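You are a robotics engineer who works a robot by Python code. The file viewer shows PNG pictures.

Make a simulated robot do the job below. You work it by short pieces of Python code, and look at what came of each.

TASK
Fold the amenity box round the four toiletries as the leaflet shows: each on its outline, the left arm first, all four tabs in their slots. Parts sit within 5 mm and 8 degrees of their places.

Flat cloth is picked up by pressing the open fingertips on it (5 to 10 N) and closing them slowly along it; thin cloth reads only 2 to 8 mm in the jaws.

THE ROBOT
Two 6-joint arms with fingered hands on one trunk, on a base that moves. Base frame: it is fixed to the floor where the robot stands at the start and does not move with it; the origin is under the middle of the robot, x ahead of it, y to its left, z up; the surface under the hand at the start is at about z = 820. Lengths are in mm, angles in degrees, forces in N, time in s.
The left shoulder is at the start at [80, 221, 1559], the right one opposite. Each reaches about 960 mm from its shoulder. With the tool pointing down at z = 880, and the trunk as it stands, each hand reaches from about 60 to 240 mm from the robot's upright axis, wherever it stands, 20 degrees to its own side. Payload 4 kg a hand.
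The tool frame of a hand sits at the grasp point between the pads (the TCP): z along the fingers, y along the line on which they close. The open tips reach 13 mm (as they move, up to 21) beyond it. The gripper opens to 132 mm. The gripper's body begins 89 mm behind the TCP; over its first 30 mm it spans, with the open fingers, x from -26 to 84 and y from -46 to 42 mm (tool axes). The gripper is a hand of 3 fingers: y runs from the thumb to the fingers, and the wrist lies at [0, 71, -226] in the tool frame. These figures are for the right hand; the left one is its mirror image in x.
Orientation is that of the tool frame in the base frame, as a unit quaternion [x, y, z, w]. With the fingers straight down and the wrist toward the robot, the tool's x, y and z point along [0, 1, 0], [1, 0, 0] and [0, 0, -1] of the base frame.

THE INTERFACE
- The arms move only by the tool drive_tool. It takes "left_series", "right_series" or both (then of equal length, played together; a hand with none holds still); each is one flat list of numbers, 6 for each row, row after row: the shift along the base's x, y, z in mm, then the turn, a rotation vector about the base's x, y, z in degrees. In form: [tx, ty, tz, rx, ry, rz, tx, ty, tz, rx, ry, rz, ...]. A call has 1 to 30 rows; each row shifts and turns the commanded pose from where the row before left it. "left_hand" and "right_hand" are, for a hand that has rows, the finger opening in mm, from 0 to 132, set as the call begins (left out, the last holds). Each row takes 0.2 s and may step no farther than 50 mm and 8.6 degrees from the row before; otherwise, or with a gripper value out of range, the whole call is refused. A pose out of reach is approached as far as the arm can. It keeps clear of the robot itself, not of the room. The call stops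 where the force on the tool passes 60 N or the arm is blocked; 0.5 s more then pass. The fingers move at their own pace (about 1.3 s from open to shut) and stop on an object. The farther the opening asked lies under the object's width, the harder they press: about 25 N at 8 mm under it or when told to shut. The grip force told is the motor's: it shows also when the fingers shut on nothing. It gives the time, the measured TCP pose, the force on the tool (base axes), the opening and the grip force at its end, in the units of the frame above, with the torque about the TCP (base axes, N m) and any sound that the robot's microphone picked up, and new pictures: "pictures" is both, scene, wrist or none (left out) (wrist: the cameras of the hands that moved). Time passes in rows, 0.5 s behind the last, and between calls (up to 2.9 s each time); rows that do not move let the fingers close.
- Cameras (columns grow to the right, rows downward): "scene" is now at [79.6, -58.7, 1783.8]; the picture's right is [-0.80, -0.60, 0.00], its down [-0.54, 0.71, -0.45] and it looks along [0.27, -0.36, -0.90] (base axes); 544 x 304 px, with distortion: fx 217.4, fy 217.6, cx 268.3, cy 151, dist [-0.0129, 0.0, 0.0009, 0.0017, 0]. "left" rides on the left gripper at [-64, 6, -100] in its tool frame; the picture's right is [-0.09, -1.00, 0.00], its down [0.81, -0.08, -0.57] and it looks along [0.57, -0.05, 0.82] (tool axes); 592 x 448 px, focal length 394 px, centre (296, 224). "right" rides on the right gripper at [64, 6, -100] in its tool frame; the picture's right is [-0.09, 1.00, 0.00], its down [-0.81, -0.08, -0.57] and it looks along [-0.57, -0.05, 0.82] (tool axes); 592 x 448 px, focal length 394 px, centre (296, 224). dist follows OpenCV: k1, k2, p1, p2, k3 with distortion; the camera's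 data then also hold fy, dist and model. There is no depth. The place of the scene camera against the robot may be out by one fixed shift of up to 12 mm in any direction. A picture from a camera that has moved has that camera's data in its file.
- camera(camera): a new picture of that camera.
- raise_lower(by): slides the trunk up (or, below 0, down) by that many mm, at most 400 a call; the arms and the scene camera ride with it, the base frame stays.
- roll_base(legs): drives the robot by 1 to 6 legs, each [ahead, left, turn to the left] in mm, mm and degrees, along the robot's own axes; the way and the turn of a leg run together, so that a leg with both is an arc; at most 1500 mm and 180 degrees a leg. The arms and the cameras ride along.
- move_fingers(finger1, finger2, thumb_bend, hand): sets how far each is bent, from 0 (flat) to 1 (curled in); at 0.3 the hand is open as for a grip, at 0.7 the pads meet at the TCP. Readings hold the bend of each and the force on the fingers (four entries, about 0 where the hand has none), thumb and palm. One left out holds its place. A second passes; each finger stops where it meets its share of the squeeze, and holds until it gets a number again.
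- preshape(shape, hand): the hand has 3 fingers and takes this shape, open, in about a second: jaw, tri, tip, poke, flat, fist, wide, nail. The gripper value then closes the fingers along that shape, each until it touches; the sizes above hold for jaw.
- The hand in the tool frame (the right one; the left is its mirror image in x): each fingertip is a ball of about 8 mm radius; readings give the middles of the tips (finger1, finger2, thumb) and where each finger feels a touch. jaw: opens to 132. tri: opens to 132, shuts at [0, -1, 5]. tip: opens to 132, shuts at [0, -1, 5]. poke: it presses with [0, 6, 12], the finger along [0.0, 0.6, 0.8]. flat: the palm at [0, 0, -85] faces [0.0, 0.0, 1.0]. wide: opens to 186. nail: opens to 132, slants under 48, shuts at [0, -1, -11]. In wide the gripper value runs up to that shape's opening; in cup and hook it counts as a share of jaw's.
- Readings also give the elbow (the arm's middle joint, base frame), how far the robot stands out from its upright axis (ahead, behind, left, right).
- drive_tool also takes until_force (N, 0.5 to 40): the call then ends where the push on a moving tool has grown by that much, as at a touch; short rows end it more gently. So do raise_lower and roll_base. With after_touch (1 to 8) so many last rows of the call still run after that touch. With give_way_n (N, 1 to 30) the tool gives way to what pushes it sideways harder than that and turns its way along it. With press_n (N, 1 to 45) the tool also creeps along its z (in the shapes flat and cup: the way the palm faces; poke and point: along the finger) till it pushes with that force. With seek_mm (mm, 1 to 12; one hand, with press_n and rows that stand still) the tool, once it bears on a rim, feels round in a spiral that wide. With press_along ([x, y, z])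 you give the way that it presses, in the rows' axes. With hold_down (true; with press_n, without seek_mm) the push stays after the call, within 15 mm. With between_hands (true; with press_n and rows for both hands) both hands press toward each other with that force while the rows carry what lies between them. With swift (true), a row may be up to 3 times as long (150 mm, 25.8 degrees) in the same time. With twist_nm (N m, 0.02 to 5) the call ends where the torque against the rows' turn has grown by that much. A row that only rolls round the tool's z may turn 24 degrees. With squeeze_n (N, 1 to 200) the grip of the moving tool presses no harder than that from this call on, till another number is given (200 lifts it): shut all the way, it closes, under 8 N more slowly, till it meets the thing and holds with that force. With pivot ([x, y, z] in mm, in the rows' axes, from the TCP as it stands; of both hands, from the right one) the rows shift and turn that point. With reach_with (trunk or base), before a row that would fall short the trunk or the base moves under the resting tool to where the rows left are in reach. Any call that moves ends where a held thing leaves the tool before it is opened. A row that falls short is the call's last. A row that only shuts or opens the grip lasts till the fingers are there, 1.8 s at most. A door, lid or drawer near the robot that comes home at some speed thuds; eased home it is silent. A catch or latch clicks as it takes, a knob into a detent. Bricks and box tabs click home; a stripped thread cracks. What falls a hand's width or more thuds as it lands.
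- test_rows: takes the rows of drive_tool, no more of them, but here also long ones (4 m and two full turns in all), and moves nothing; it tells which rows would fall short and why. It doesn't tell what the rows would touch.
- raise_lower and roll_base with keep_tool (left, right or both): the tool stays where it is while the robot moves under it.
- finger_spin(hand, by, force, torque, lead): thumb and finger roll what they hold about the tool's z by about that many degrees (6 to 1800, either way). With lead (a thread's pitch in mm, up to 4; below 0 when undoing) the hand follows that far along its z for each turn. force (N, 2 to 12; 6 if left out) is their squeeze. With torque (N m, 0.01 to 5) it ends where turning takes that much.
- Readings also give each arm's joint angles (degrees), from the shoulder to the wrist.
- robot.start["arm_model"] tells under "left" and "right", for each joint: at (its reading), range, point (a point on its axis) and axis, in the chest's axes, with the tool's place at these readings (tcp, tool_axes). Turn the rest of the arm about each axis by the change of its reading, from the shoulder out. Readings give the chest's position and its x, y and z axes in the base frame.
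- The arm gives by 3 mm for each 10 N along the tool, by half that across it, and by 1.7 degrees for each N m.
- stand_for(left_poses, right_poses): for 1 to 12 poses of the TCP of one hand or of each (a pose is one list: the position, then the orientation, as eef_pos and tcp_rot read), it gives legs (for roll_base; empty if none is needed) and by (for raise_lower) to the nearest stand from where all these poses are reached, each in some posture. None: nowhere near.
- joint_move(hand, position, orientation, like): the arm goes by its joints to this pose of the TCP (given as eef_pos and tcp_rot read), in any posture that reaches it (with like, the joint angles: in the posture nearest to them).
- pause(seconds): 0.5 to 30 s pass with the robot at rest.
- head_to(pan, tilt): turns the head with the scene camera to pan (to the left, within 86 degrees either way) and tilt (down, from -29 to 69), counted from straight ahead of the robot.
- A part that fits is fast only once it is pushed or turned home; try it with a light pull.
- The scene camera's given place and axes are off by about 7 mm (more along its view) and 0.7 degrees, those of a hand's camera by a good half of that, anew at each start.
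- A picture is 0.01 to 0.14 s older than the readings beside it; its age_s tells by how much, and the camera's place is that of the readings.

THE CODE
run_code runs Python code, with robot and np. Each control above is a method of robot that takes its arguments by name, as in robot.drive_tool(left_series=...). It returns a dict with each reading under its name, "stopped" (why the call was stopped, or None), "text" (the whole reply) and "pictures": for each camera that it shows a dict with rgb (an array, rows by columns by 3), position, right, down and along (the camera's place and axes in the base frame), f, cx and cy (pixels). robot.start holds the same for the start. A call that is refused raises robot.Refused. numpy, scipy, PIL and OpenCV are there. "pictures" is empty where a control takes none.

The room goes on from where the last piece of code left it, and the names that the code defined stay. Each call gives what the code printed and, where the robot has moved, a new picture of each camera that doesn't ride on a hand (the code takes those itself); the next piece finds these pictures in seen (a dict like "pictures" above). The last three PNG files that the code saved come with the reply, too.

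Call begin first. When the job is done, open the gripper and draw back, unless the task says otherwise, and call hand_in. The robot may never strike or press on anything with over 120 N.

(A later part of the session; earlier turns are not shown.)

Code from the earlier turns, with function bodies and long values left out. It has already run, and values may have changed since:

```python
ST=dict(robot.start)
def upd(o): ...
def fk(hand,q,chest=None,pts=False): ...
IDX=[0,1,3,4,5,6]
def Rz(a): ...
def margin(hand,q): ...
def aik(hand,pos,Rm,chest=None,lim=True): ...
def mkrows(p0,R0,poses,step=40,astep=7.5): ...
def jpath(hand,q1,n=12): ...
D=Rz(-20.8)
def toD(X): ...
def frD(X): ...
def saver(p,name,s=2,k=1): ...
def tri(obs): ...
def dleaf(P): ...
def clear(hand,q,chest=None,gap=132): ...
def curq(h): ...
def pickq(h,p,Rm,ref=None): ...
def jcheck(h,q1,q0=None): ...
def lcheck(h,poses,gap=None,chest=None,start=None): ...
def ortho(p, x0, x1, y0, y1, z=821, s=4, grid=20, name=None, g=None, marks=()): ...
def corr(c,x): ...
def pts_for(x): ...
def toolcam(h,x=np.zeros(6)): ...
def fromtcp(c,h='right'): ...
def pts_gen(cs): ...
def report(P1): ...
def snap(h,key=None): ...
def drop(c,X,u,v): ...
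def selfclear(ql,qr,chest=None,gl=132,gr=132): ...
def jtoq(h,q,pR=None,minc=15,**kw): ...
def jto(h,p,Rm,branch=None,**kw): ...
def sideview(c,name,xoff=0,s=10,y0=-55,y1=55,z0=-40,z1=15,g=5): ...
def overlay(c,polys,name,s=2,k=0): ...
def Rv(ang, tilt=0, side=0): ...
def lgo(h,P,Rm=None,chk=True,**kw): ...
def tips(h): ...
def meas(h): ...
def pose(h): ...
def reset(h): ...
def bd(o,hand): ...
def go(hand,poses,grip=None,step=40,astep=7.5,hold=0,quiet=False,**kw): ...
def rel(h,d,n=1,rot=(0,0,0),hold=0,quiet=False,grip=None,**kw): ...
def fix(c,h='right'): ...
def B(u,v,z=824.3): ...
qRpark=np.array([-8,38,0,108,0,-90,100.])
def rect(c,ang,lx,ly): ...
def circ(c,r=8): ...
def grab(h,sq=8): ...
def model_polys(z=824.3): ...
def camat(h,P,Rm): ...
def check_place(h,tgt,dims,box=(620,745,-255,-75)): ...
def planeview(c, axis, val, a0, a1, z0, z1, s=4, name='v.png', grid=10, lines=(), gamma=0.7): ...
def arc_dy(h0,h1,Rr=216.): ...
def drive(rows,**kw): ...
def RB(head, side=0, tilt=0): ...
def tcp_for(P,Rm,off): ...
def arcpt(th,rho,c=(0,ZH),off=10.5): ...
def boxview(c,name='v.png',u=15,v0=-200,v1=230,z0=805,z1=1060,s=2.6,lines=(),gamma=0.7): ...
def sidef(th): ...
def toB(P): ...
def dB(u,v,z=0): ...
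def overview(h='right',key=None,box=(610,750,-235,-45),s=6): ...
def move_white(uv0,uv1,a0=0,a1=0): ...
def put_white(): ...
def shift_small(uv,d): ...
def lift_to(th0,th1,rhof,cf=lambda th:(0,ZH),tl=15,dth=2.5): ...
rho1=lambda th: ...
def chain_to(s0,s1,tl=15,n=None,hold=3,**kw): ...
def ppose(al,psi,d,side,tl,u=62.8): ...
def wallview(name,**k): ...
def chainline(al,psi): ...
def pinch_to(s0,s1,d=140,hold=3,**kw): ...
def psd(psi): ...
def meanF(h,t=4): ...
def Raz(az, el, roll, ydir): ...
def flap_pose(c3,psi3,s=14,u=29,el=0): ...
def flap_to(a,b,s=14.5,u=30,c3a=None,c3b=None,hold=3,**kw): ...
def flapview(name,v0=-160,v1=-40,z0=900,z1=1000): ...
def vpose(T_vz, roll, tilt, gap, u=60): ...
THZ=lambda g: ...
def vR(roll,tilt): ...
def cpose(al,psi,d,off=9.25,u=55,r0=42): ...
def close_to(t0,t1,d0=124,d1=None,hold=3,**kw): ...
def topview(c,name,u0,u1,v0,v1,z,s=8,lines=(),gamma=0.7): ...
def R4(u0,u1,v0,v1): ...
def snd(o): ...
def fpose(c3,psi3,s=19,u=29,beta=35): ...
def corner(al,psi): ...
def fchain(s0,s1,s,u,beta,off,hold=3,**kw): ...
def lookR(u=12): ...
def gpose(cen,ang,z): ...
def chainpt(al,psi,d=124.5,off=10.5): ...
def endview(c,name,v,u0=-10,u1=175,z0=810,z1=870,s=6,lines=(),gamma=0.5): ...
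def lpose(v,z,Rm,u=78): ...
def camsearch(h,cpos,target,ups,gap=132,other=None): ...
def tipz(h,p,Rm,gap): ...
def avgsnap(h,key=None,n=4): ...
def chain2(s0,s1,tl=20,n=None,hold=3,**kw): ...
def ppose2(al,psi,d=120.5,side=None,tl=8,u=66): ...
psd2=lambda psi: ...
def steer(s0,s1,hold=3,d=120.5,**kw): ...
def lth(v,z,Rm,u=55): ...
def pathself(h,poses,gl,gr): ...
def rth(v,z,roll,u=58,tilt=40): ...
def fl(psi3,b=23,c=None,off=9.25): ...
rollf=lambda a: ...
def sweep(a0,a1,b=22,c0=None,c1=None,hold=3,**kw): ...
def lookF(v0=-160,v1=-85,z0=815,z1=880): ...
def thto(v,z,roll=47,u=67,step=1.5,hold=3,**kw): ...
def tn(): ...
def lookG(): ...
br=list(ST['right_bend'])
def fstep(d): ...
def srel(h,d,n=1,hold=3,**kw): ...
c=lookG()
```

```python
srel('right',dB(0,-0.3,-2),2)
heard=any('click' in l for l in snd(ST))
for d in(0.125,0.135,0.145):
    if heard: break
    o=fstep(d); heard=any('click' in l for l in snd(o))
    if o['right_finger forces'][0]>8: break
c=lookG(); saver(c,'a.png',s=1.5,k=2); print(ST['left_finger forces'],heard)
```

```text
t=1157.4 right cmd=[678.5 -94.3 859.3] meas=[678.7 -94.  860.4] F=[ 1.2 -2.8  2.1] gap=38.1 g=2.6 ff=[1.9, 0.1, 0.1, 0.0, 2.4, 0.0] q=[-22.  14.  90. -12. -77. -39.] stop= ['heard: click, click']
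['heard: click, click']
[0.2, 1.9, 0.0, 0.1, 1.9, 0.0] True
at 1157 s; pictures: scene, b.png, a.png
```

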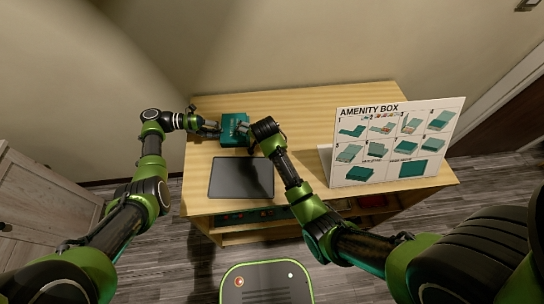

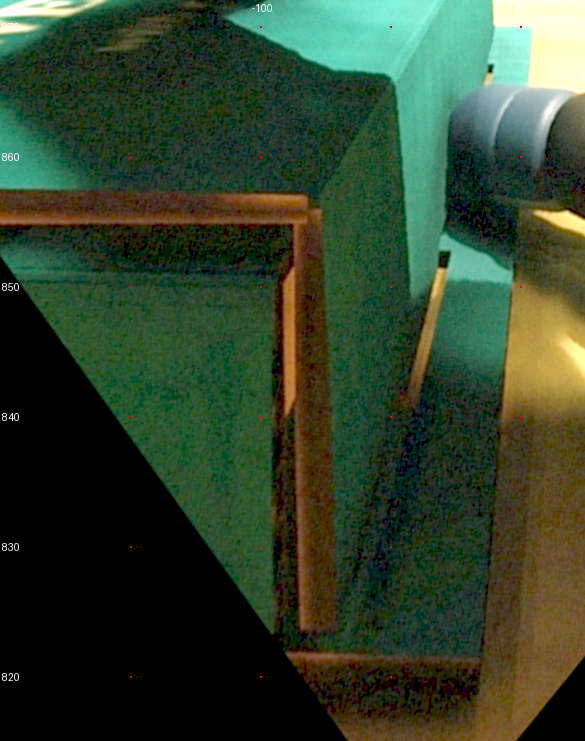

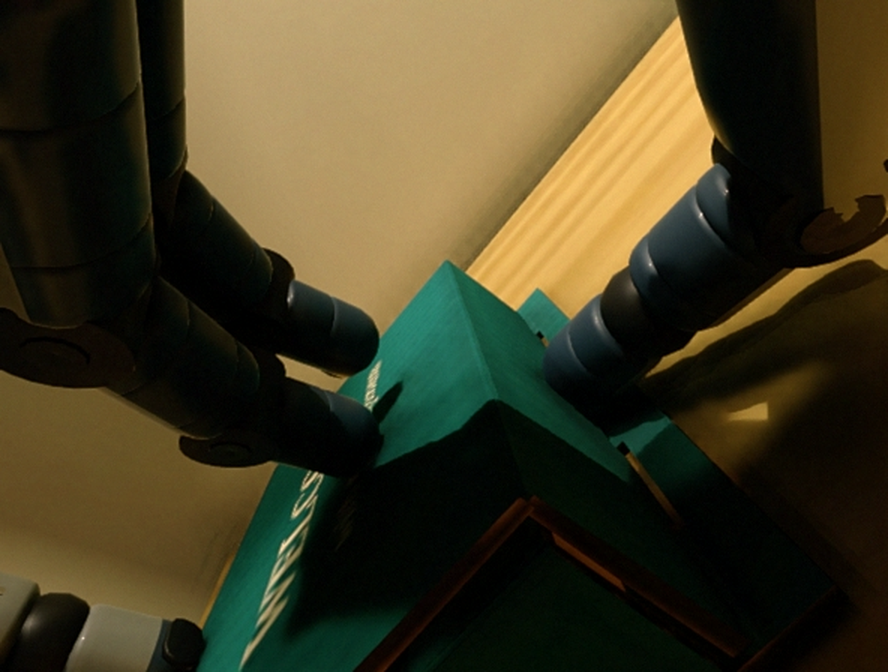

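```python
for d in(0.125,0.135,0.145,0.155):
    o=fstep(d)
    if o['right_finger forces'][0]>7: break
c=lookG(); saver(c,'a.png',s=1.5,k=2); print(ST['left_finger forces'])
```

```text
0.125 [5.5, 0.1, 0.0, 0.0, 3.2, 0.0] [-0.5 -1.5  4.2] [ 59.2 -75.6 862.3] L [-0.5  0.5  1.8] []
0.135 [5.4, 0.0, 0.1, 0.0, 3.5, 0.1] [ 0.2 -2.   4.5] [ 58.9 -75.7 862.6] L [0.2 0.5 1.5] []
0.145 [8.1, 0.1, 0.0, 0.0, 3.8, 0.0] [-0.8 -1.   6.9] [ 60.5 -76.5 860.1] L [0.2 1.2 0.8] []
[0.0, 1.9, 0.0, 0.1, 2.2, 0.0]
at 1160 s; pictures: scene, b.png, a.png
```

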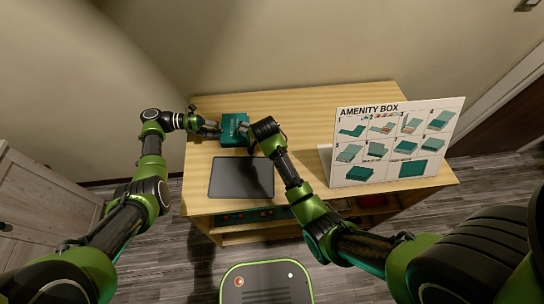

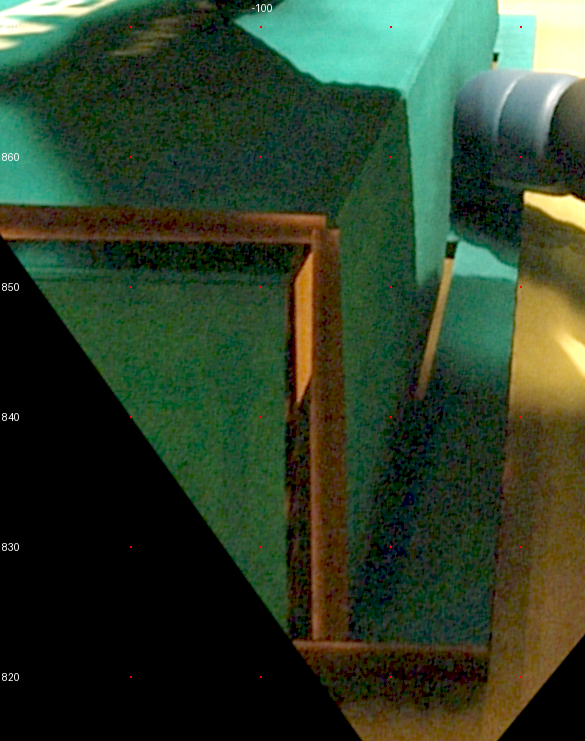

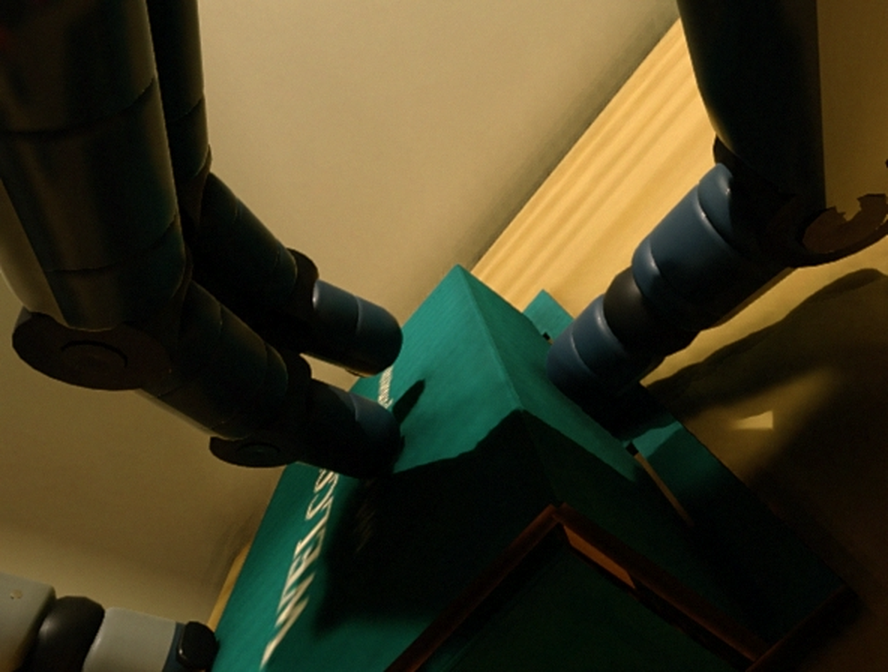

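```python
o=robot.pause(seconds=10); upd(o)
o=robot.move_fingers(thumb_bend=ST['right_bend'][2]-0.03,hand='right'); upd(o); print(o['right_finger forces'],snd(o))
o=robot.move_fingers(finger1=br[0]+0.06,finger2=br[1]+0.06,hand='right'); upd(o); print(o['right_finger forces'],snd(o))
c=lookG()
srel('right',dB(0,-8,10),3,hold=1)
srel('left',dB(0,8,8),3,hold=1)
srel('left',dB(0,35,45),3,hold=1)
srel('right',dB(-60,-15,25),3,hold=3)
c=snap('right'); saver(c,'a.png',s=1.5,k=2)
c=snap('left'); saver(c,'l.png',s=1.5,k=0)
```

```text
[0.1, 0.0, 0.0, 0.0, 10.9, 0.0] []
[0.0, 0.0, 0.0, 0.1, 5.9, 0.1] []
t=1174.9 right cmd=[ 678.2 -101.3  869.5] meas=[ 678.1 -100.2  869.8] F=[0.5 0.5 0.3] gap=50.4 g=0.0 ff=[0.1, 0.0, 0.1, 0.0, 0.0, 0.0] q=[-21.  14.  92. -11. -78. -40.] stop= 
[]
t=1176.0 left cmd=[676.5  12.7 867. ] meas=[676.3  14.5 867.2] F=[ 0.1  0.7 -0.4] gap=6.3 g=0.0 ff=[0.1, 0.0, 0.0, 0.0, 0.0, 0.0] q=[  13.   35.   49.   84. -102.   72.] stop= 
[]
t=1177.3 left cmd=[676.3  47.9 913. ] meas=[674.6  48.4 915.2] F=[ 0.3 -0.5 -0.6] gap=6.3 g=0.0 ff=[0.1, 0.0, 0.0, 0.1, 0.0, 0.1] q=[  16.   34.   57.   86. -106.   80.] stop= 
[]
t=1178.5 right cmd=[ 618.4 -114.6  895.4] meas=[ 619.1 -113.4  897. ] F=[-0.3 -0.3  0.5] gap=50.4 g=0.1 ff=[0.0, 0.0, 0.1, 0.0, 0.1, 0.0] q=[-22.   6. 107. -12. -86. -40.] stop= 
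[]
at 1179 s; pictures: scene, b.png, a.png, l.png
```

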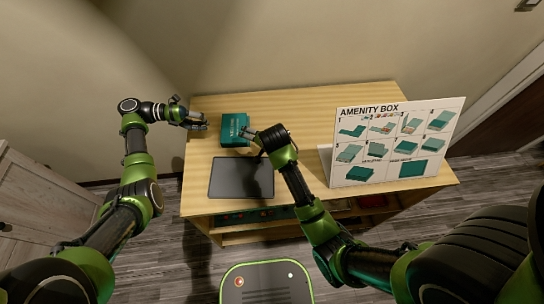

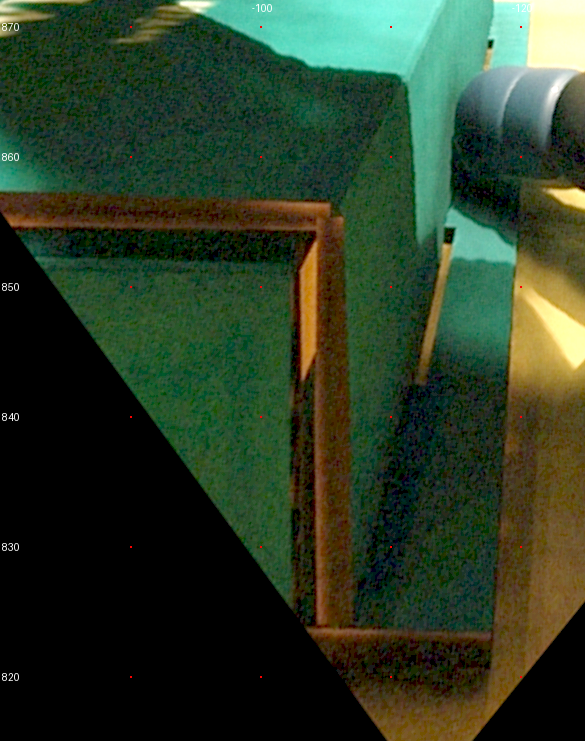

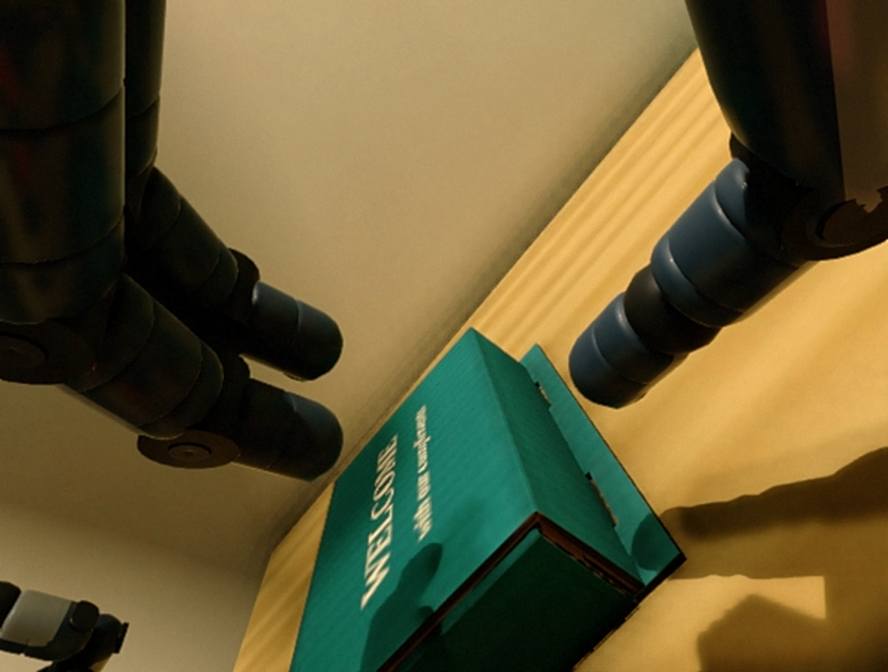

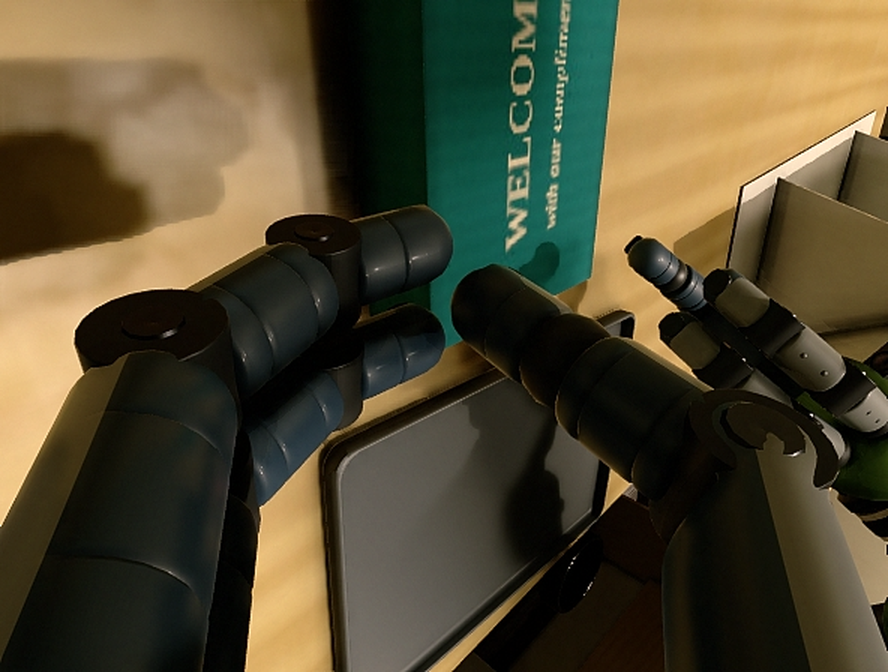

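```python
o=robot.preshape(shape='jaw',hand='left'); upd(o)
o=robot.preshape(shape='jaw',hand='right'); upd(o)
srel('right',dB(-70,-50,60),3,hold=1)
G0=B(47,-54.5)[:2]; Gs=np.array([649.5,-307.5])+Rz(-0.55)[:2,:2]@np.array([62.0,-45]); print(G0,Gs)
def Rg(ang,lean): return D@Rz(ang)@D.T@Rv(270,lean,0)
for h in('left','right'):
  for lean in(20,35):
    print(h,lean)
    for P_,ang in[(G0,-1),((675,-90),-30),((690,-140),-60),((700,-200),-90),((705,-280),-90),(Gs,-90.5)]:
        s=[q for q in aik(h,frD((*P_,844)),Rg(ang,lean),None,False) if q[5]<0 and abs(q[0])<70]
        print('   ',ang,[(np.round(q[IDX]),np.round(clear(h,q,None,105)),round(margin(h,q))) for q in s[:1]])
```

```text
t=1181.7 right cmd=[ 547.6 -163.7  955.1] meas=[ 548.  -164.7  954.4] F=[-0.3 -0.6  0.2] gap=131.4 g=0.0 ff=[0.0, 0.0, 0.0, 0.1, 0.0, 0.1] q=[-19.  -3. 127. -10. -96. -45.] stop= 
[]
[661.3 -52.9] [ 711.1 -353.1]
left 20
    -1 [(array([ -24.,   25.,   77.,  -45., -100.,  -69.]), array([192., 278.,  40.]), 15)]
    -30 [(array([-23.,  23.,  81., -38., -81., -91.]), array([201., 238.,  40.]), 34)]
    -60 [(array([ -22.,   26.,   77.,  -23.,  -65., -118.]), array([194., 197.,  40.]), 50)]
    -90 [(array([ -22.,   33.,   65.,    0.,  -54., -151.]), array([168., 174.,  40.]), 21)]
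    -90 [(array([ -29.,   41.,   51.,   -6.,  -48., -142.]), array([ 94., 171.,  40.]), 30)]
    -90.5 [(array([ -34.,   59.,   16.,  -15.,  -33., -130.]), array([ 40., 167.,  40.]), 14)]
left 35
    -1 [(array([-26.,  17.,  85., -50., -91., -58.]), array([193., 288.,  35.]), 24)]
    -30 [(array([-23.,  15.,  89., -38., -69., -82.]), array([220., 247.,  35.]), 46)]
    -60 [(array([ -19.,   19.,   83.,  -14.,  -52., -115.]), array([202., 202.,  35.]), 57)]
    -90 [(array([ -17.,   30.,   66.,   18.,  -48., -156.]), array([178., 174.,  35.]), 16)]
    -90 [(array([ -24.,   36.,   55.,   12.,  -41., -148.]), array([103., 171.,  35.]), 24)]
    -90.5 [(array([ -30.,   47.,   35.,    7.,  -31., -142.]), array([ 46., 167.,  35.]), 30)]
right 20
    -1 [(array([-25.,  26.,  77.,  30., -70., 106.]), array([152., 234.,  40.]), 45)]
    -30 [(array([-26.,  25.,  78.,  10., -60., 137.]), array([161., 229.,  40.]), 35)]
    -60 [(array([-25.,  28.,  73., -14., -60., 171.]), array([159., 197.,  40.]), 1)]
    -90 [(array([ -23.,   33.,   64.,  -32.,  -67., -160.]), array([143., 174.,  40.]), 12)]
    -90 [(array([ -15.,   30.,   71.,  -27.,  -66., -169.]), array([ 90., 171.,  40.]), 3)]
    -90.5 [(array([  -7.,   28.,   73.,  -23.,  -63., -176.]), array([ 34., 167.,  40.]), -4)]
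right 35
    -1 [(array([-27.,  18.,  84.,  25., -57., 100.]), array([162., 270.,  35.]), 58)]
    -30 [(array([-31.,  20.,  81.,  -5., -50., 139.]), array([183., 247.,  35.]), 33)]
    -60 [(array([-31.,  28.,  70., -33., -57., 176.]), array([187., 202.,  35.]), -4)]
    -90 [(array([ -27.,   38.,   51.,  -47.,  -68., -156.]), array([174., 174.,  35.]), 16)]
    -90 [(array([ -20.,   32.,   62.,  -44.,  -66., -165.]), array([103., 171.,  35.]), 7)]
    -90.5 [(array([ -13.,   30.,   66.,  -40.,  -63., -172.]), array([ 46., 167.,  35.]), 0)]
at 1182 s; pictures: scene
```

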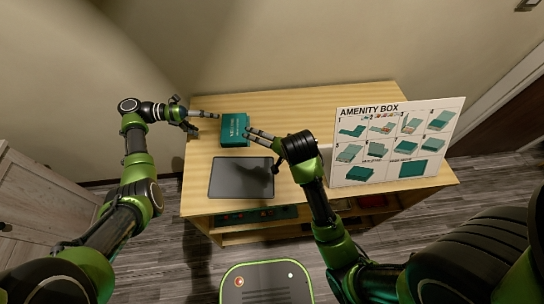

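```python
qRpark=np.array(qRpark,float); pk=fk('right',qRpark); print(toD(pk[0]),jcheck('right',qRpark))
LEAN=28
for P_,ang in[(G0,-1),((700,-200),-90),(Gs,-90.5)]:
    q=[q for q in aik('left',frD((*P_,844)),Rg(ang,LEAN)) if q[5]<0][0]; print(selfclear(q,qRpark,gl=110))
srel('right',(-40,-30,50),2,hold=0)
o=jtoq('right',qRpark,minc=25,hold=1)
ph_=(frD((G0[0]-25,G0[1],915)),Rg(-1,LEAN+7))
q=[q for q in aik('left',*ph_) if q[5]<0][0]; print(q[IDX],curq('left')[IDX])
srel('left',(-40,0,50),2,hold=0)
print(jcheck('left',q))
```

```text
[ 753.6 -343.  1194.5] [ 88.4 176.2  89.2]
136.6792354501516
176.90720344539636
73.41928214312483
t=1182.8 right cmd=[ 507.6 -194.  1004.8] meas=[ 507.5 -195.  1003.5] F=[-1.4  0.3 -0.8] gap=131.4 g=0.1 ff=[0.0, 0.1, 0.0, 0.1, 0.0, 0.1] q=[ -16.   -5.  139.   -9. -106.  -49.] stop= 
[]
t=1188.1 right cmd=[ 753.7 -343.3 1194.4] meas=[ 754.2 -344.2 1194.3] F=[-0.6 -0.3  0.9] gap=131.4 g=0.1 ff=[0.0, 0.0, 0.0, 0.1, 0.1, 0.1] q=[ -8.  38. 109.   0. -91. 100.] stop= 
[-27.7  16.2  98.7 -51.6 -99.7 -66.9] [  16.2   34.4   57.3   85.8 -106.4   79.9]
t=1189.2 left cmd=[636.3  48.  963. ] meas=[636.3  48.4 962.7] F=[-0.9  0.3 -0.7] gap=131.6 g=0.1 ff=[0.1, 0.1, 0.0, 0.0, 0.0, 0.0] q=[  17.   28.   77.   90. -108.   93.] stop= 
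[]
[198.2 192.5  24.1]
at 1189 s; pictures: scene
```

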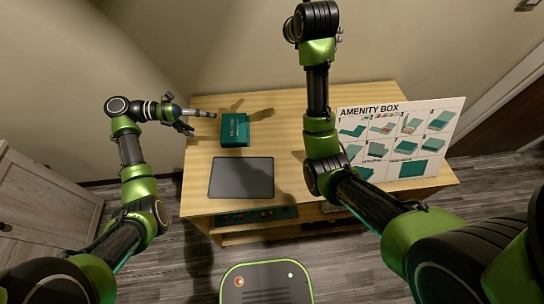

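```python
def minz(h,q,gap=132):
    return min(tipz(h,p,Rm,gap) for p,Rm in jpath(h,q,25))
srel('left',(-20,0,45),2,hold=0)
for z,ln in[(1000,50),(1030,55),(1060,60)]:
    pk=(frD((G0[0]-20,G0[1],z)),Rg(-1,ln)); s=[q for q in aik('left',*pk) if q[5]<0]
    if s: print(z,s[0][IDX],jcheck('left',s[0]),minz('left',s[0]),margin('left',s[0]))
```

```text
t=1190.2 left cmd=[ 616.4   48.3 1008.2] meas=[ 617.    49.3 1009.4] F=[-0.1 -1.1  0.4] gap=131.6 g=0.1 ff=[0.0, 0.0, 0.1, 0.1, 0.1, 0.1] q=[  18.   26.   86.   93. -108.  102.] stop= 
[]
1000 [-30.   14.2 109.8 -58.4 -96.1 -64.2] [216.  198.2  78.5] 876.4116637124395 18.905690267460756
1030 [-30.8  13.8 113.  -60.7 -94.7 -63.3] [223.1 198.7  89.5] 887.6932498348908 20.3304252087584
1060 [-31.5  13.7 115.8 -63.1 -93.  -62.3] [223.2 198.6  99.6] 897.8161187715917 21.975621564434093
at 1190 s; pictures: scene
```

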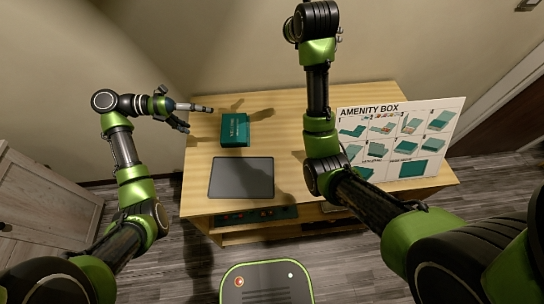

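```python
pk=(frD((G0[0]-20,G0[1],1060)),Rg(-1,60)); q=[q for q in aik('left',*pk) if q[5]<0][0]
o=jtoq('left',q,pk,minc=25,hold=0)
ph_=(frD((G0[0]-8,G0[1],900)),Rg(-1,LEAN+3))
r=lcheck('left',[ph_],gap=132); print(r); assert r['margin']>0
o=go('left',[ph_],hold=4)
c=snap('left'); saver(c,'l.png',s=1.5,k=2)
topview(c,'c.png',-15,180,-135,20,857.5,s=4.5,lines=[R4(2.5,155,-2,-105)],gamma=0.7)
```

```text
t=1197.7 left cmd=[ 641.8  -53.  1060.3] meas=[ 643.   -53.3 1060.3] F=[ 0.1  0.4 -0.1] gap=131.6 g=0.1 ff=[0.0, 0.1, 0.0, 0.1, 0.0, 0.0] q=[-32.  14. 116. -63. -93. -63.] stop= 
{'clear': array([193.6, 294. ,  92.6]), 'margin': np.float64(15.3), 'dq': np.float64(2.9), 'qend': array([ -26.,   20.,   92.,  -49., -100.,  -68.])}
t=1199.5 left cmd=[653.4 -53.  900.4] meas=[653.6 -53.6 902.6] F=[0.4 0.3 0.2] gap=131.6 g=0.1 ff=[0.0, 0.0, 0.0, 0.1, 0.0, 0.0] q=[ -26.   20.   94.  -50. -100.  -69.] stop=
at 1200 s; pictures: scene, l.png, c.png
```

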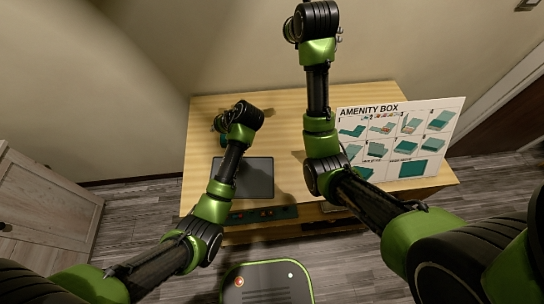

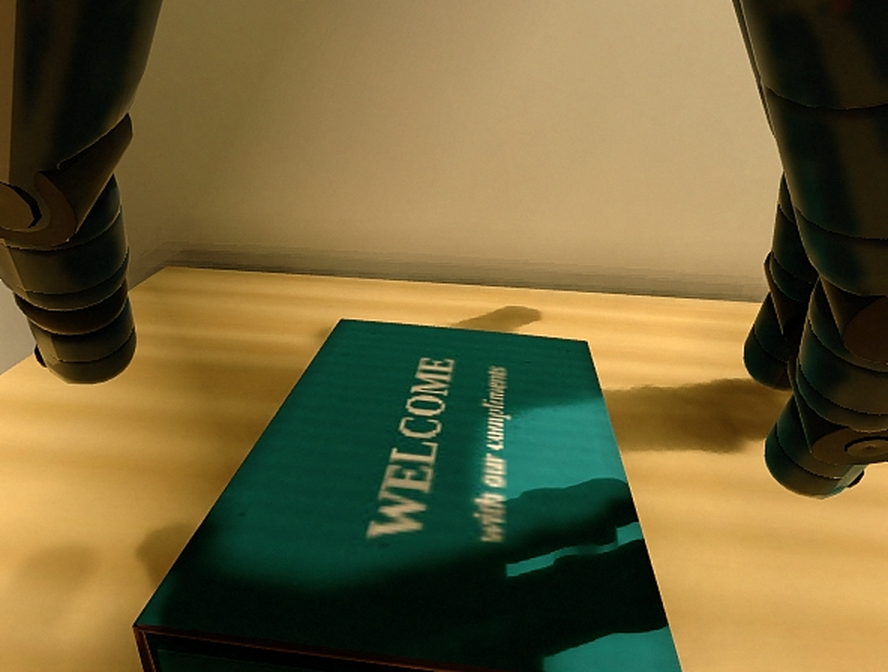

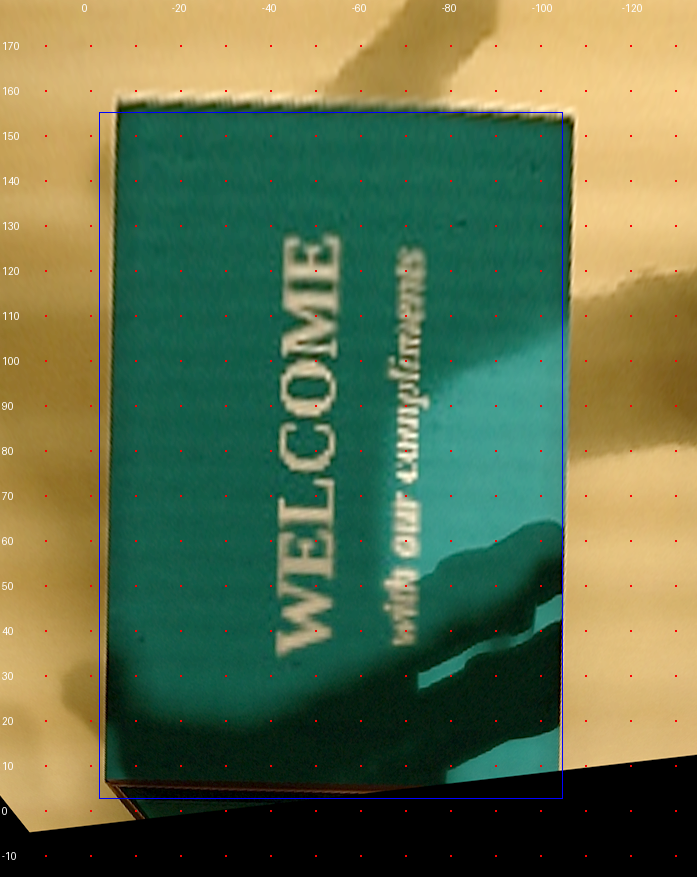

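```python
G0=B(48,-54.6)[:2]; A0=-2.1
pg=(frD((*G0,848)),Rg(A0,LEAN))
o=go('left',[pg],step=10,hold=2,until_force=5); assert not o['stopped']
o=rel('left',(0,0,0),1,hold=3,grip=114)
print([toB(t) for t in tips('left')])
o=rel('left',(0,0,0),1,hold=3,grip=80,squeeze_n=5); print([toB(t) for t in tips('left')],o.get('left_touch'),snd(o))
c=snap('left'); saver(c,'l.png',s=1.5,k=2)
```

```text
t=1202.2 left cmd=[662.4 -52.9 848. ] meas=[662.5 -52.5 847.7] F=[ 0.7 -0.3  0.3] gap=131.6 g=0.1 ff=[0.0, 0.0, 0.0, 0.1, 0.0, 0.1] q=[-25.  20.  84. -48. -95. -65.] stop= 
t=1204.1 left cmd=[662.4 -52.9 848. ] meas=[662.4 -52.4 847.6] F=[ 0.3  0.6 -0.1] gap=114.6 g=0.0 ff=[0.0, 0.0, 0.0, 0.0, 0.0, 0.1] q=[-25.  20.  84. -48. -95. -65.] stop= 
[array([  38.6, -119.7,  837.3]), array([  60.3, -119.7,  849.7]), array([ 51. ,  12.6, 845. ])]
t=1205.5 left cmd=[662.4 -52.9 848. ] meas=[662.4 -52.6 847.3] F=[-0.   0.3  0.3] gap=99.8 g=5.1 ff=[3.2, 2.8, 0.0, 0.1, 6.1, 0.0] q=[-25.  20.  84. -47. -95. -65.] stop= 
[array([  38.8, -113.3,  838.1]), array([  59.9, -113.7,  849.1]), array([ 51.2,   5.8, 844.5])] [[-11.5, 52.9, 4.9], [11.2, 52.0, 4.8], [0.5, -54.1, -2.8]] []
at 1206 s; pictures: scene, l.png
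```

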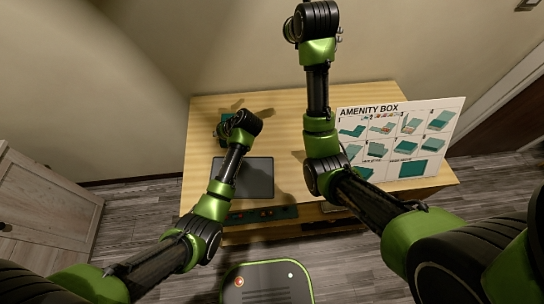

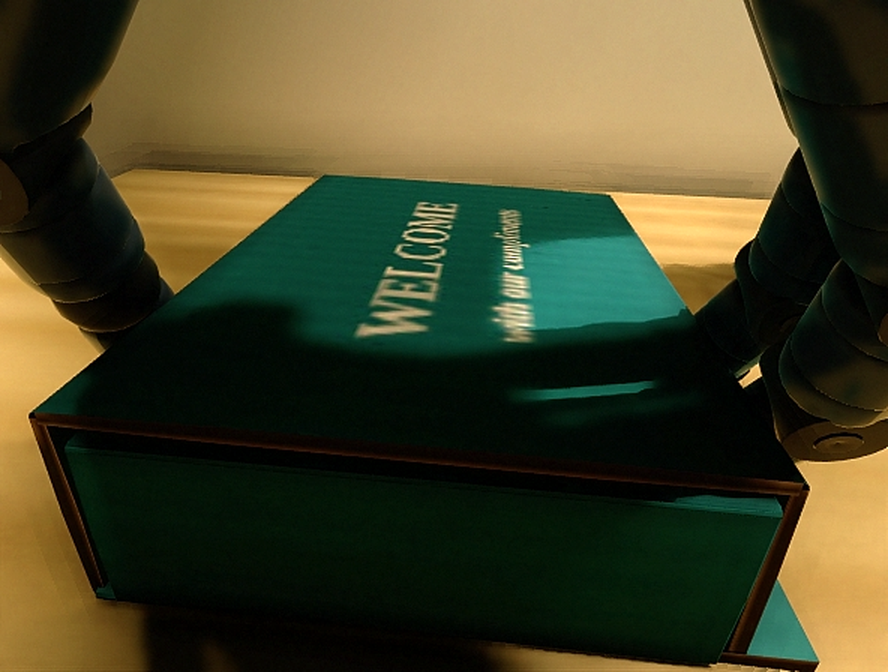

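```python
o=rel('left',(0,0,-0.7),1,hold=1)
Z=847.3
W=[((680,-62),-8),((695,-95),-32),((702,-145),-62),((706,-200),-90.5)]
P=[(frD((*p_,Z)),Rg(a,LEAN)) for p_,a in W]
r=lcheck('left',P,gap=100); print(r); assert r['margin']>0 and r['clear'][:2].min()>30
for x in P:
    o=go('left',[x],step=4.5,astep=2.5,hold=0)
    assert np.linalg.norm(ST['left_force'])<9 and not snd(o)
o=rel('left',(0,0,0),1,hold=2)
c=snap('left'); saver(c,'l.png',s=1.5,k=2)
```

```text
t=1206.2 left cmd=[662.4 -52.7 847.2] meas=[662.5 -51.4 846.9] F=[-0.5  0.4  0.5] gap=99.8 g=5.1 ff=[3.3, 2.7, 0.0, 0.0, 6.2, 0.1] q=[-25.  20.  84. -47. -95. -65.] stop= 
{'clear': array([176.5, 170.2,  40.9]), 'margin': np.float64(17.8), 'dq': np.float64(4.7), 'qend': array([ -19.,   32.,   65.,   10.,  -51., -154.])}
t=1207.5 left cmd=[679.9 -62.2 847.1] meas=[679.5 -63.3 845.8] F=[-0.4  0.8  1.6] gap=99.7 g=4.8 ff=[3.1, 2.6, 0.1, 0.0, 6.4, 0.1] q=[-24.  22.  82. -46. -90. -69.] stop= 
t=1210.1 left cmd=[695.2 -95.1 847.1] meas=[696.6 -95.4 846.2] F=[ 0.5  0.7 -0.4] gap=99.7 g=4.8 ff=[3.2, 2.8, 0.1, 0.0, 6.5, 0.1] q=[-22.  21.  83. -37. -73. -88.] stop= 
t=1213.1 left cmd=[ 702.2 -145.2  847.3] meas=[ 703.3 -146.2  847.2] F=[ 0.4 -0.4  0.2] gap=99.7 g=5.2 ff=[3.4, 2.7, 0.0, 0.1, 6.2, 0.0] q=[ -20.   24.   79.  -16.  -58. -119.] stop= 
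t=1216.3 left cmd=[ 705.7 -199.9  847.2] meas=[ 704.1 -199.5  846.7] F=[-0.2 -0.1  0.2] gap=99.7 g=4.9 ff=[3.3, 2.8, 0.0, 0.1, 6.1, 0.1] q=[ -19.   31.   67.   10.  -52. -154.] stop= 
t=1216.9 left cmd=[ 705.7 -199.9  847.2] meas=[ 704.2 -199.2  846.9] F=[-0.7  0.7 -0.7] gap=99.7 g=5.4 ff=[3.4, 2.6, 0.0, 0.1, 6.0, 0.0] q=[ -19.   31.   67.   10.  -52. -154.] stop=
at 1217 s; pictures: scene, l.png
```

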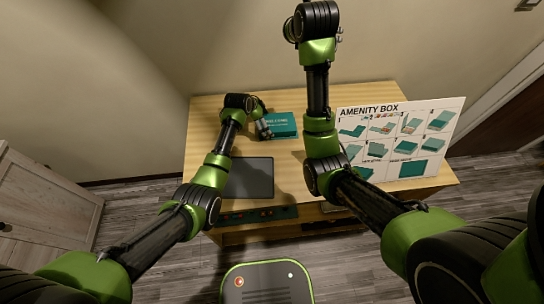

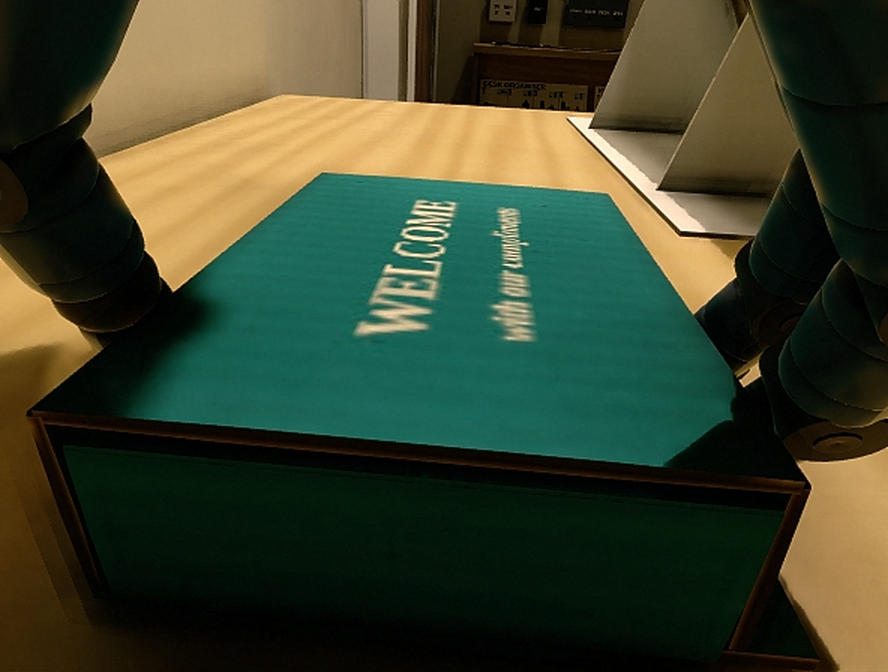

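```python
pe=(frD((710,-349,Z)),Rg(-90.5,LEAN))
r=lcheck('left',[pe],gap=125); sc=pathself('left',[pe],125,132); print(r,sc); assert r['margin']>0 and r['clear'][:2].min()>25 and sc>25
rows=mkrows(*pose('left'),[pe],30,7); t=robot.test_rows(left_series=[float(x) for r_ in rows for x in r_]); print(t['text'][:400])
for y in(-275,-349):
    o=go('left',[(frD((708 if y>-300 else 710,y,Z)),Rg(-90.5,LEAN))],step=4.5,hold=0 if y>-300 else 3)
    assert np.linalg.norm(ST['left_force'])<9 and not snd(o)
c=snap('left'); saver(c,'l.png',s=1.5,k=2)
```

```text
{'clear': array([ 38.1, 157.9,  41. ]), 'margin': np.float64(19.3), 'dq': np.float64(5.3), 'qend': array([ -32.,   49.,   35.,   -2.,  -36., -137.])} 79.9433846354409
every row is in reach
left fingertips at the last pose, as now bent (base frame): [[488.0, -549.0, 836.0], [480.0, -569.0, 847.0], [596.0, -602.0, 843.0]]
t=1220.8 left cmd=[ 708.2 -274.9  847.3] meas=[ 709.7 -274.1  847.6] F=[ 0.2 -0.   0.4] gap=99.7 g=5.0 ff=[3.3, 2.8, 0.0, 0.0, 6.0, 0.1] q=[ -26.   38.   56.    4.  -46. -146.] stop= 
t=1224.8 left cmd=[ 709.8 -349.1  847.2] meas=[ 708.9 -349.8  846.7] F=[-0.2 -0.4  0.3] gap=99.7 g=4.9 ff=[3.3, 2.7, 0.1, 0.0, 6.2, 0.0] q=[ -32.   48.   38.   -2.  -38. -137.] stop=
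at 1225 s; pictures: scene, l.png
```

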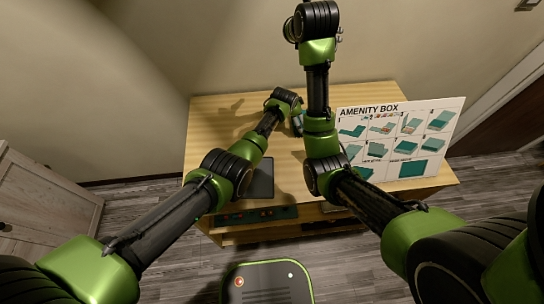

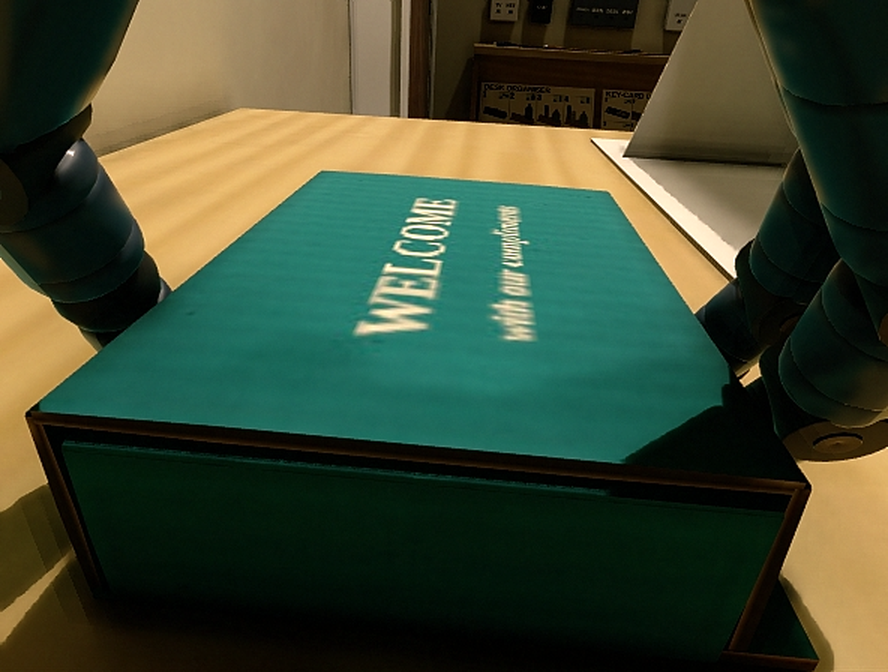

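```python
o=rel('left',(0,0,0),1,hold=4,grip=126); print(snd(o))
o=rel('left',(0,25,48),5,hold=0)
o=rel('left',(-20,60,20),3,hold=4)
c=snap('left'); saver(c,'l.png',s=1.5,k=2)
BO=np.array([649.5,-305]); BA=-0.5
c=snap('right'); saver(c,'a.png',s=1.5,k=0)
for cp in[B(57,-230,1230),B(57,-260,1250),B(30,-240,1260)]:
    print(cp); S=camsearch('right',cp,B(57,-140,830),range(0,360,45),gap=132)
```

```text
t=1227.2 left cmd=[ 709.8 -349.1  847.2] meas=[ 708.8 -350.1  846.4] F=[-0.6  0.6  0.1] gap=125.1 g=0.0 ff=[0.0, 0.0, 0.1, 0.0, 0.0, 0.0] q=[ -32.   48.   38.   -2.  -38. -137.] stop= 
[]
t=1228.7 left cmd=[ 709.6 -324.2  894.8] meas=[ 708.4 -324.9  892.5] F=[0.3 0.3 0.1] gap=125.1 g=0.0 ff=[0.1, 0.0, 0.0, 0.1, 0.0, 0.1] q=[ -30.   43.   55.   -0.  -50. -141.] stop= 
t=1230.9 left cmd=[ 689.8 -264.2  914.6] meas=[ 691.  -264.   912.9] F=[-0.5 -0.4  0.7] gap=125.1 g=0.0 ff=[0.0, 0.1, 0.1, 0.0, 0.0, 0.1] q=[ -26.   35.   72.    4.  -60. -145.] stop= 
[ 704.5 -535.5 1230. ]
90 [  29.   42.   90.   67. -110.   85.] [ 88. 238. 196.] 5 211 [  60. -203. 1114.]
135 [ 19.  38. 103.  32. -95. 121.] [ 56. 204. 177.] 20 217 [  60. -205. 1114.]
180 [  9.  45.  93.  -8. -95. 154.] [ 60. 164. 211.] 18 184 [  58. -207. 1113.]
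225 [   6.   59.   62.  -34. -103. -171.] [ 88. 155. 293.] 1 168 [  56. -207. 1113.]
[ 704.2 -565.5 1250. ]
90 [  32.   45.   86.   72. -111.   86.] [ 97. 239. 214.] 4 247 [  60. -226. 1136.]
135 [ 23.  41. 101.  37. -97. 122.] [ 69. 205. 194.] 18 252 [  60. -228. 1135.]
180 [ 13.  48.  91.  -3. -97. 154.] [ 78. 165. 228.] 18 211 [  58. -230. 1135.]
[ 677.4 -545.3 1260. ]
90 [  29.   39.  102.   61. -105.   99.] [ 75. 266. 182.] 10 230 [  40. -213. 1145.]
135 [ 17.  39. 108.  20. -96. 133.] [ 64. 209. 182.] 19 243 [  40. -215. 1144.]
180 [   9.   48.   92.  -18. -100.  164.] [ 79. 182. 228.] 8 186 [  38. -216. 1144.]
225 [   9.   63.   60.  -38. -111. -163.] [ 98. 155. 315.] 4 185 [  35. -216. 1144.]
at 1231 s; pictures: scene, l.png, a.png
```

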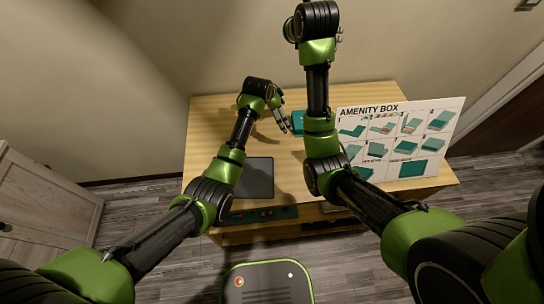

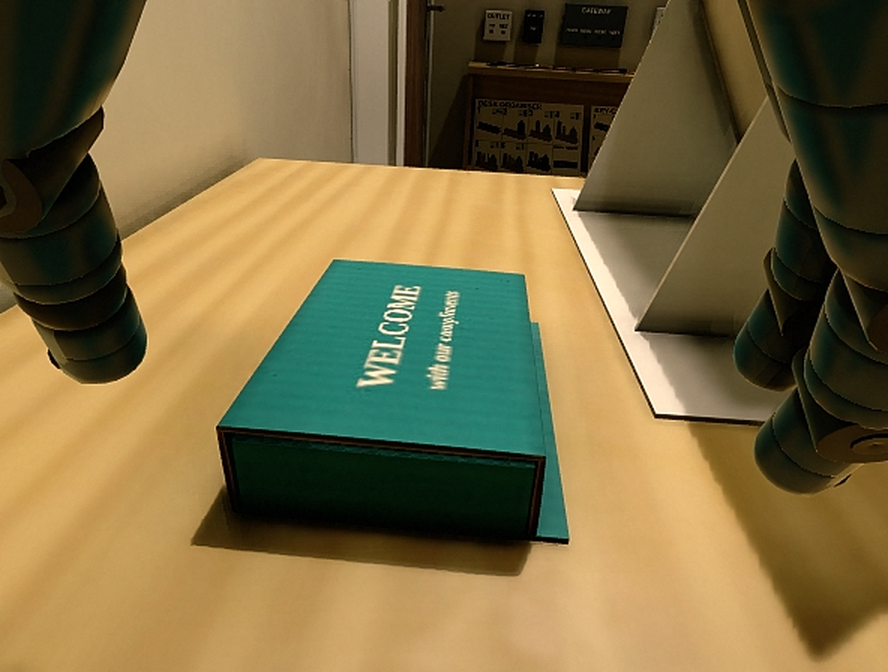

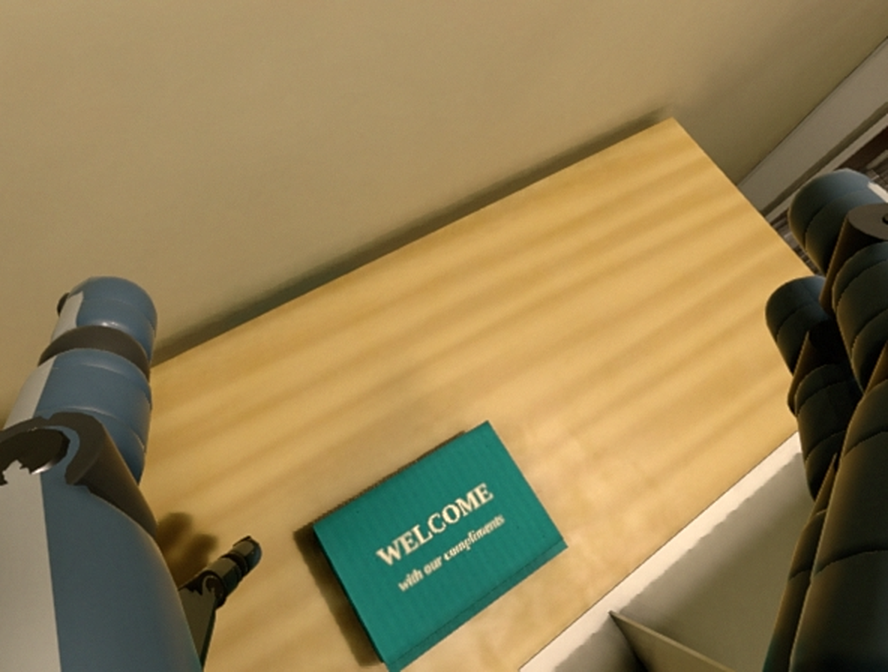

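```python
P=[(frD((620,-120,1000)),Rg(-70,35)),(frD((560,0,1050)),Rg(-50,45))]
r=lcheck('left',P,gap=132); print(r); assert r['margin']>0 and r['clear'].min()>30
o=go('left',P,grip=132,hold=0)
S=camsearch('right',B(15,-260,1255),B(45,-130,830),[135],gap=132); _,p,Rm=S[0]
r=lcheck('right',[(p,Rm)],gap=132); print(r); assert r['margin']>0 and r['clear'].min()>40
o=go('right',[(p,Rm)],hold=2)
o=robot.pause(seconds=15); upd(o); print(snd(o))
c=avgsnap('right'); saver(c,'a.png',s=1.5,k=2)
topview(c,'c.png',-20,150,-185,30,823.5,s=5,lines=[],gamma=0.6)
```

```text
{'clear': array([116.7, 177.9, 114.6]), 'margin': np.float64(10.5), 'dq': np.float64(4.0), 'qend': array([  -3.,    4.,  136.,   -3.,  -84., -121.])}
t=1233.3 left cmd=[ 560.4    0.1 1049.9] meas=[ 562.6    0.8 1049.6] F=[-0.5  0.4 -0.6] gap=130.5 g=0.0 ff=[0.0, 0.1, 0.0, 0.0, 0.0, 0.1] q=[  -3.    4.  137.   -2.  -84. -121.] stop= 
135 [ 21.  38. 110.  28. -97. 133.] [ 55. 227. 177.] 18 322 [  26. -227. 1141.]
{'clear': array([ 54.5, 179.2, 174.2]), 'margin': np.float64(17.9), 'dq': np.float64(2.3), 'qend': array([ 21.,  38., 110.,  28., -97., 133.])}
t=1236.0 right cmd=[ 673.1 -532.6 1141.6] meas=[ 672.2 -535.  1143.4] F=[-0.6 -0.1 -0.9] gap=131.4 g=0.0 ff=[0.0, 0.0, 0.0, 0.0, 0.0, 0.1] q=[ 22.  38. 111.  28. -98. 134.] stop= 
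[]
at 1251 s; pictures: scene, a.png, c.png
```

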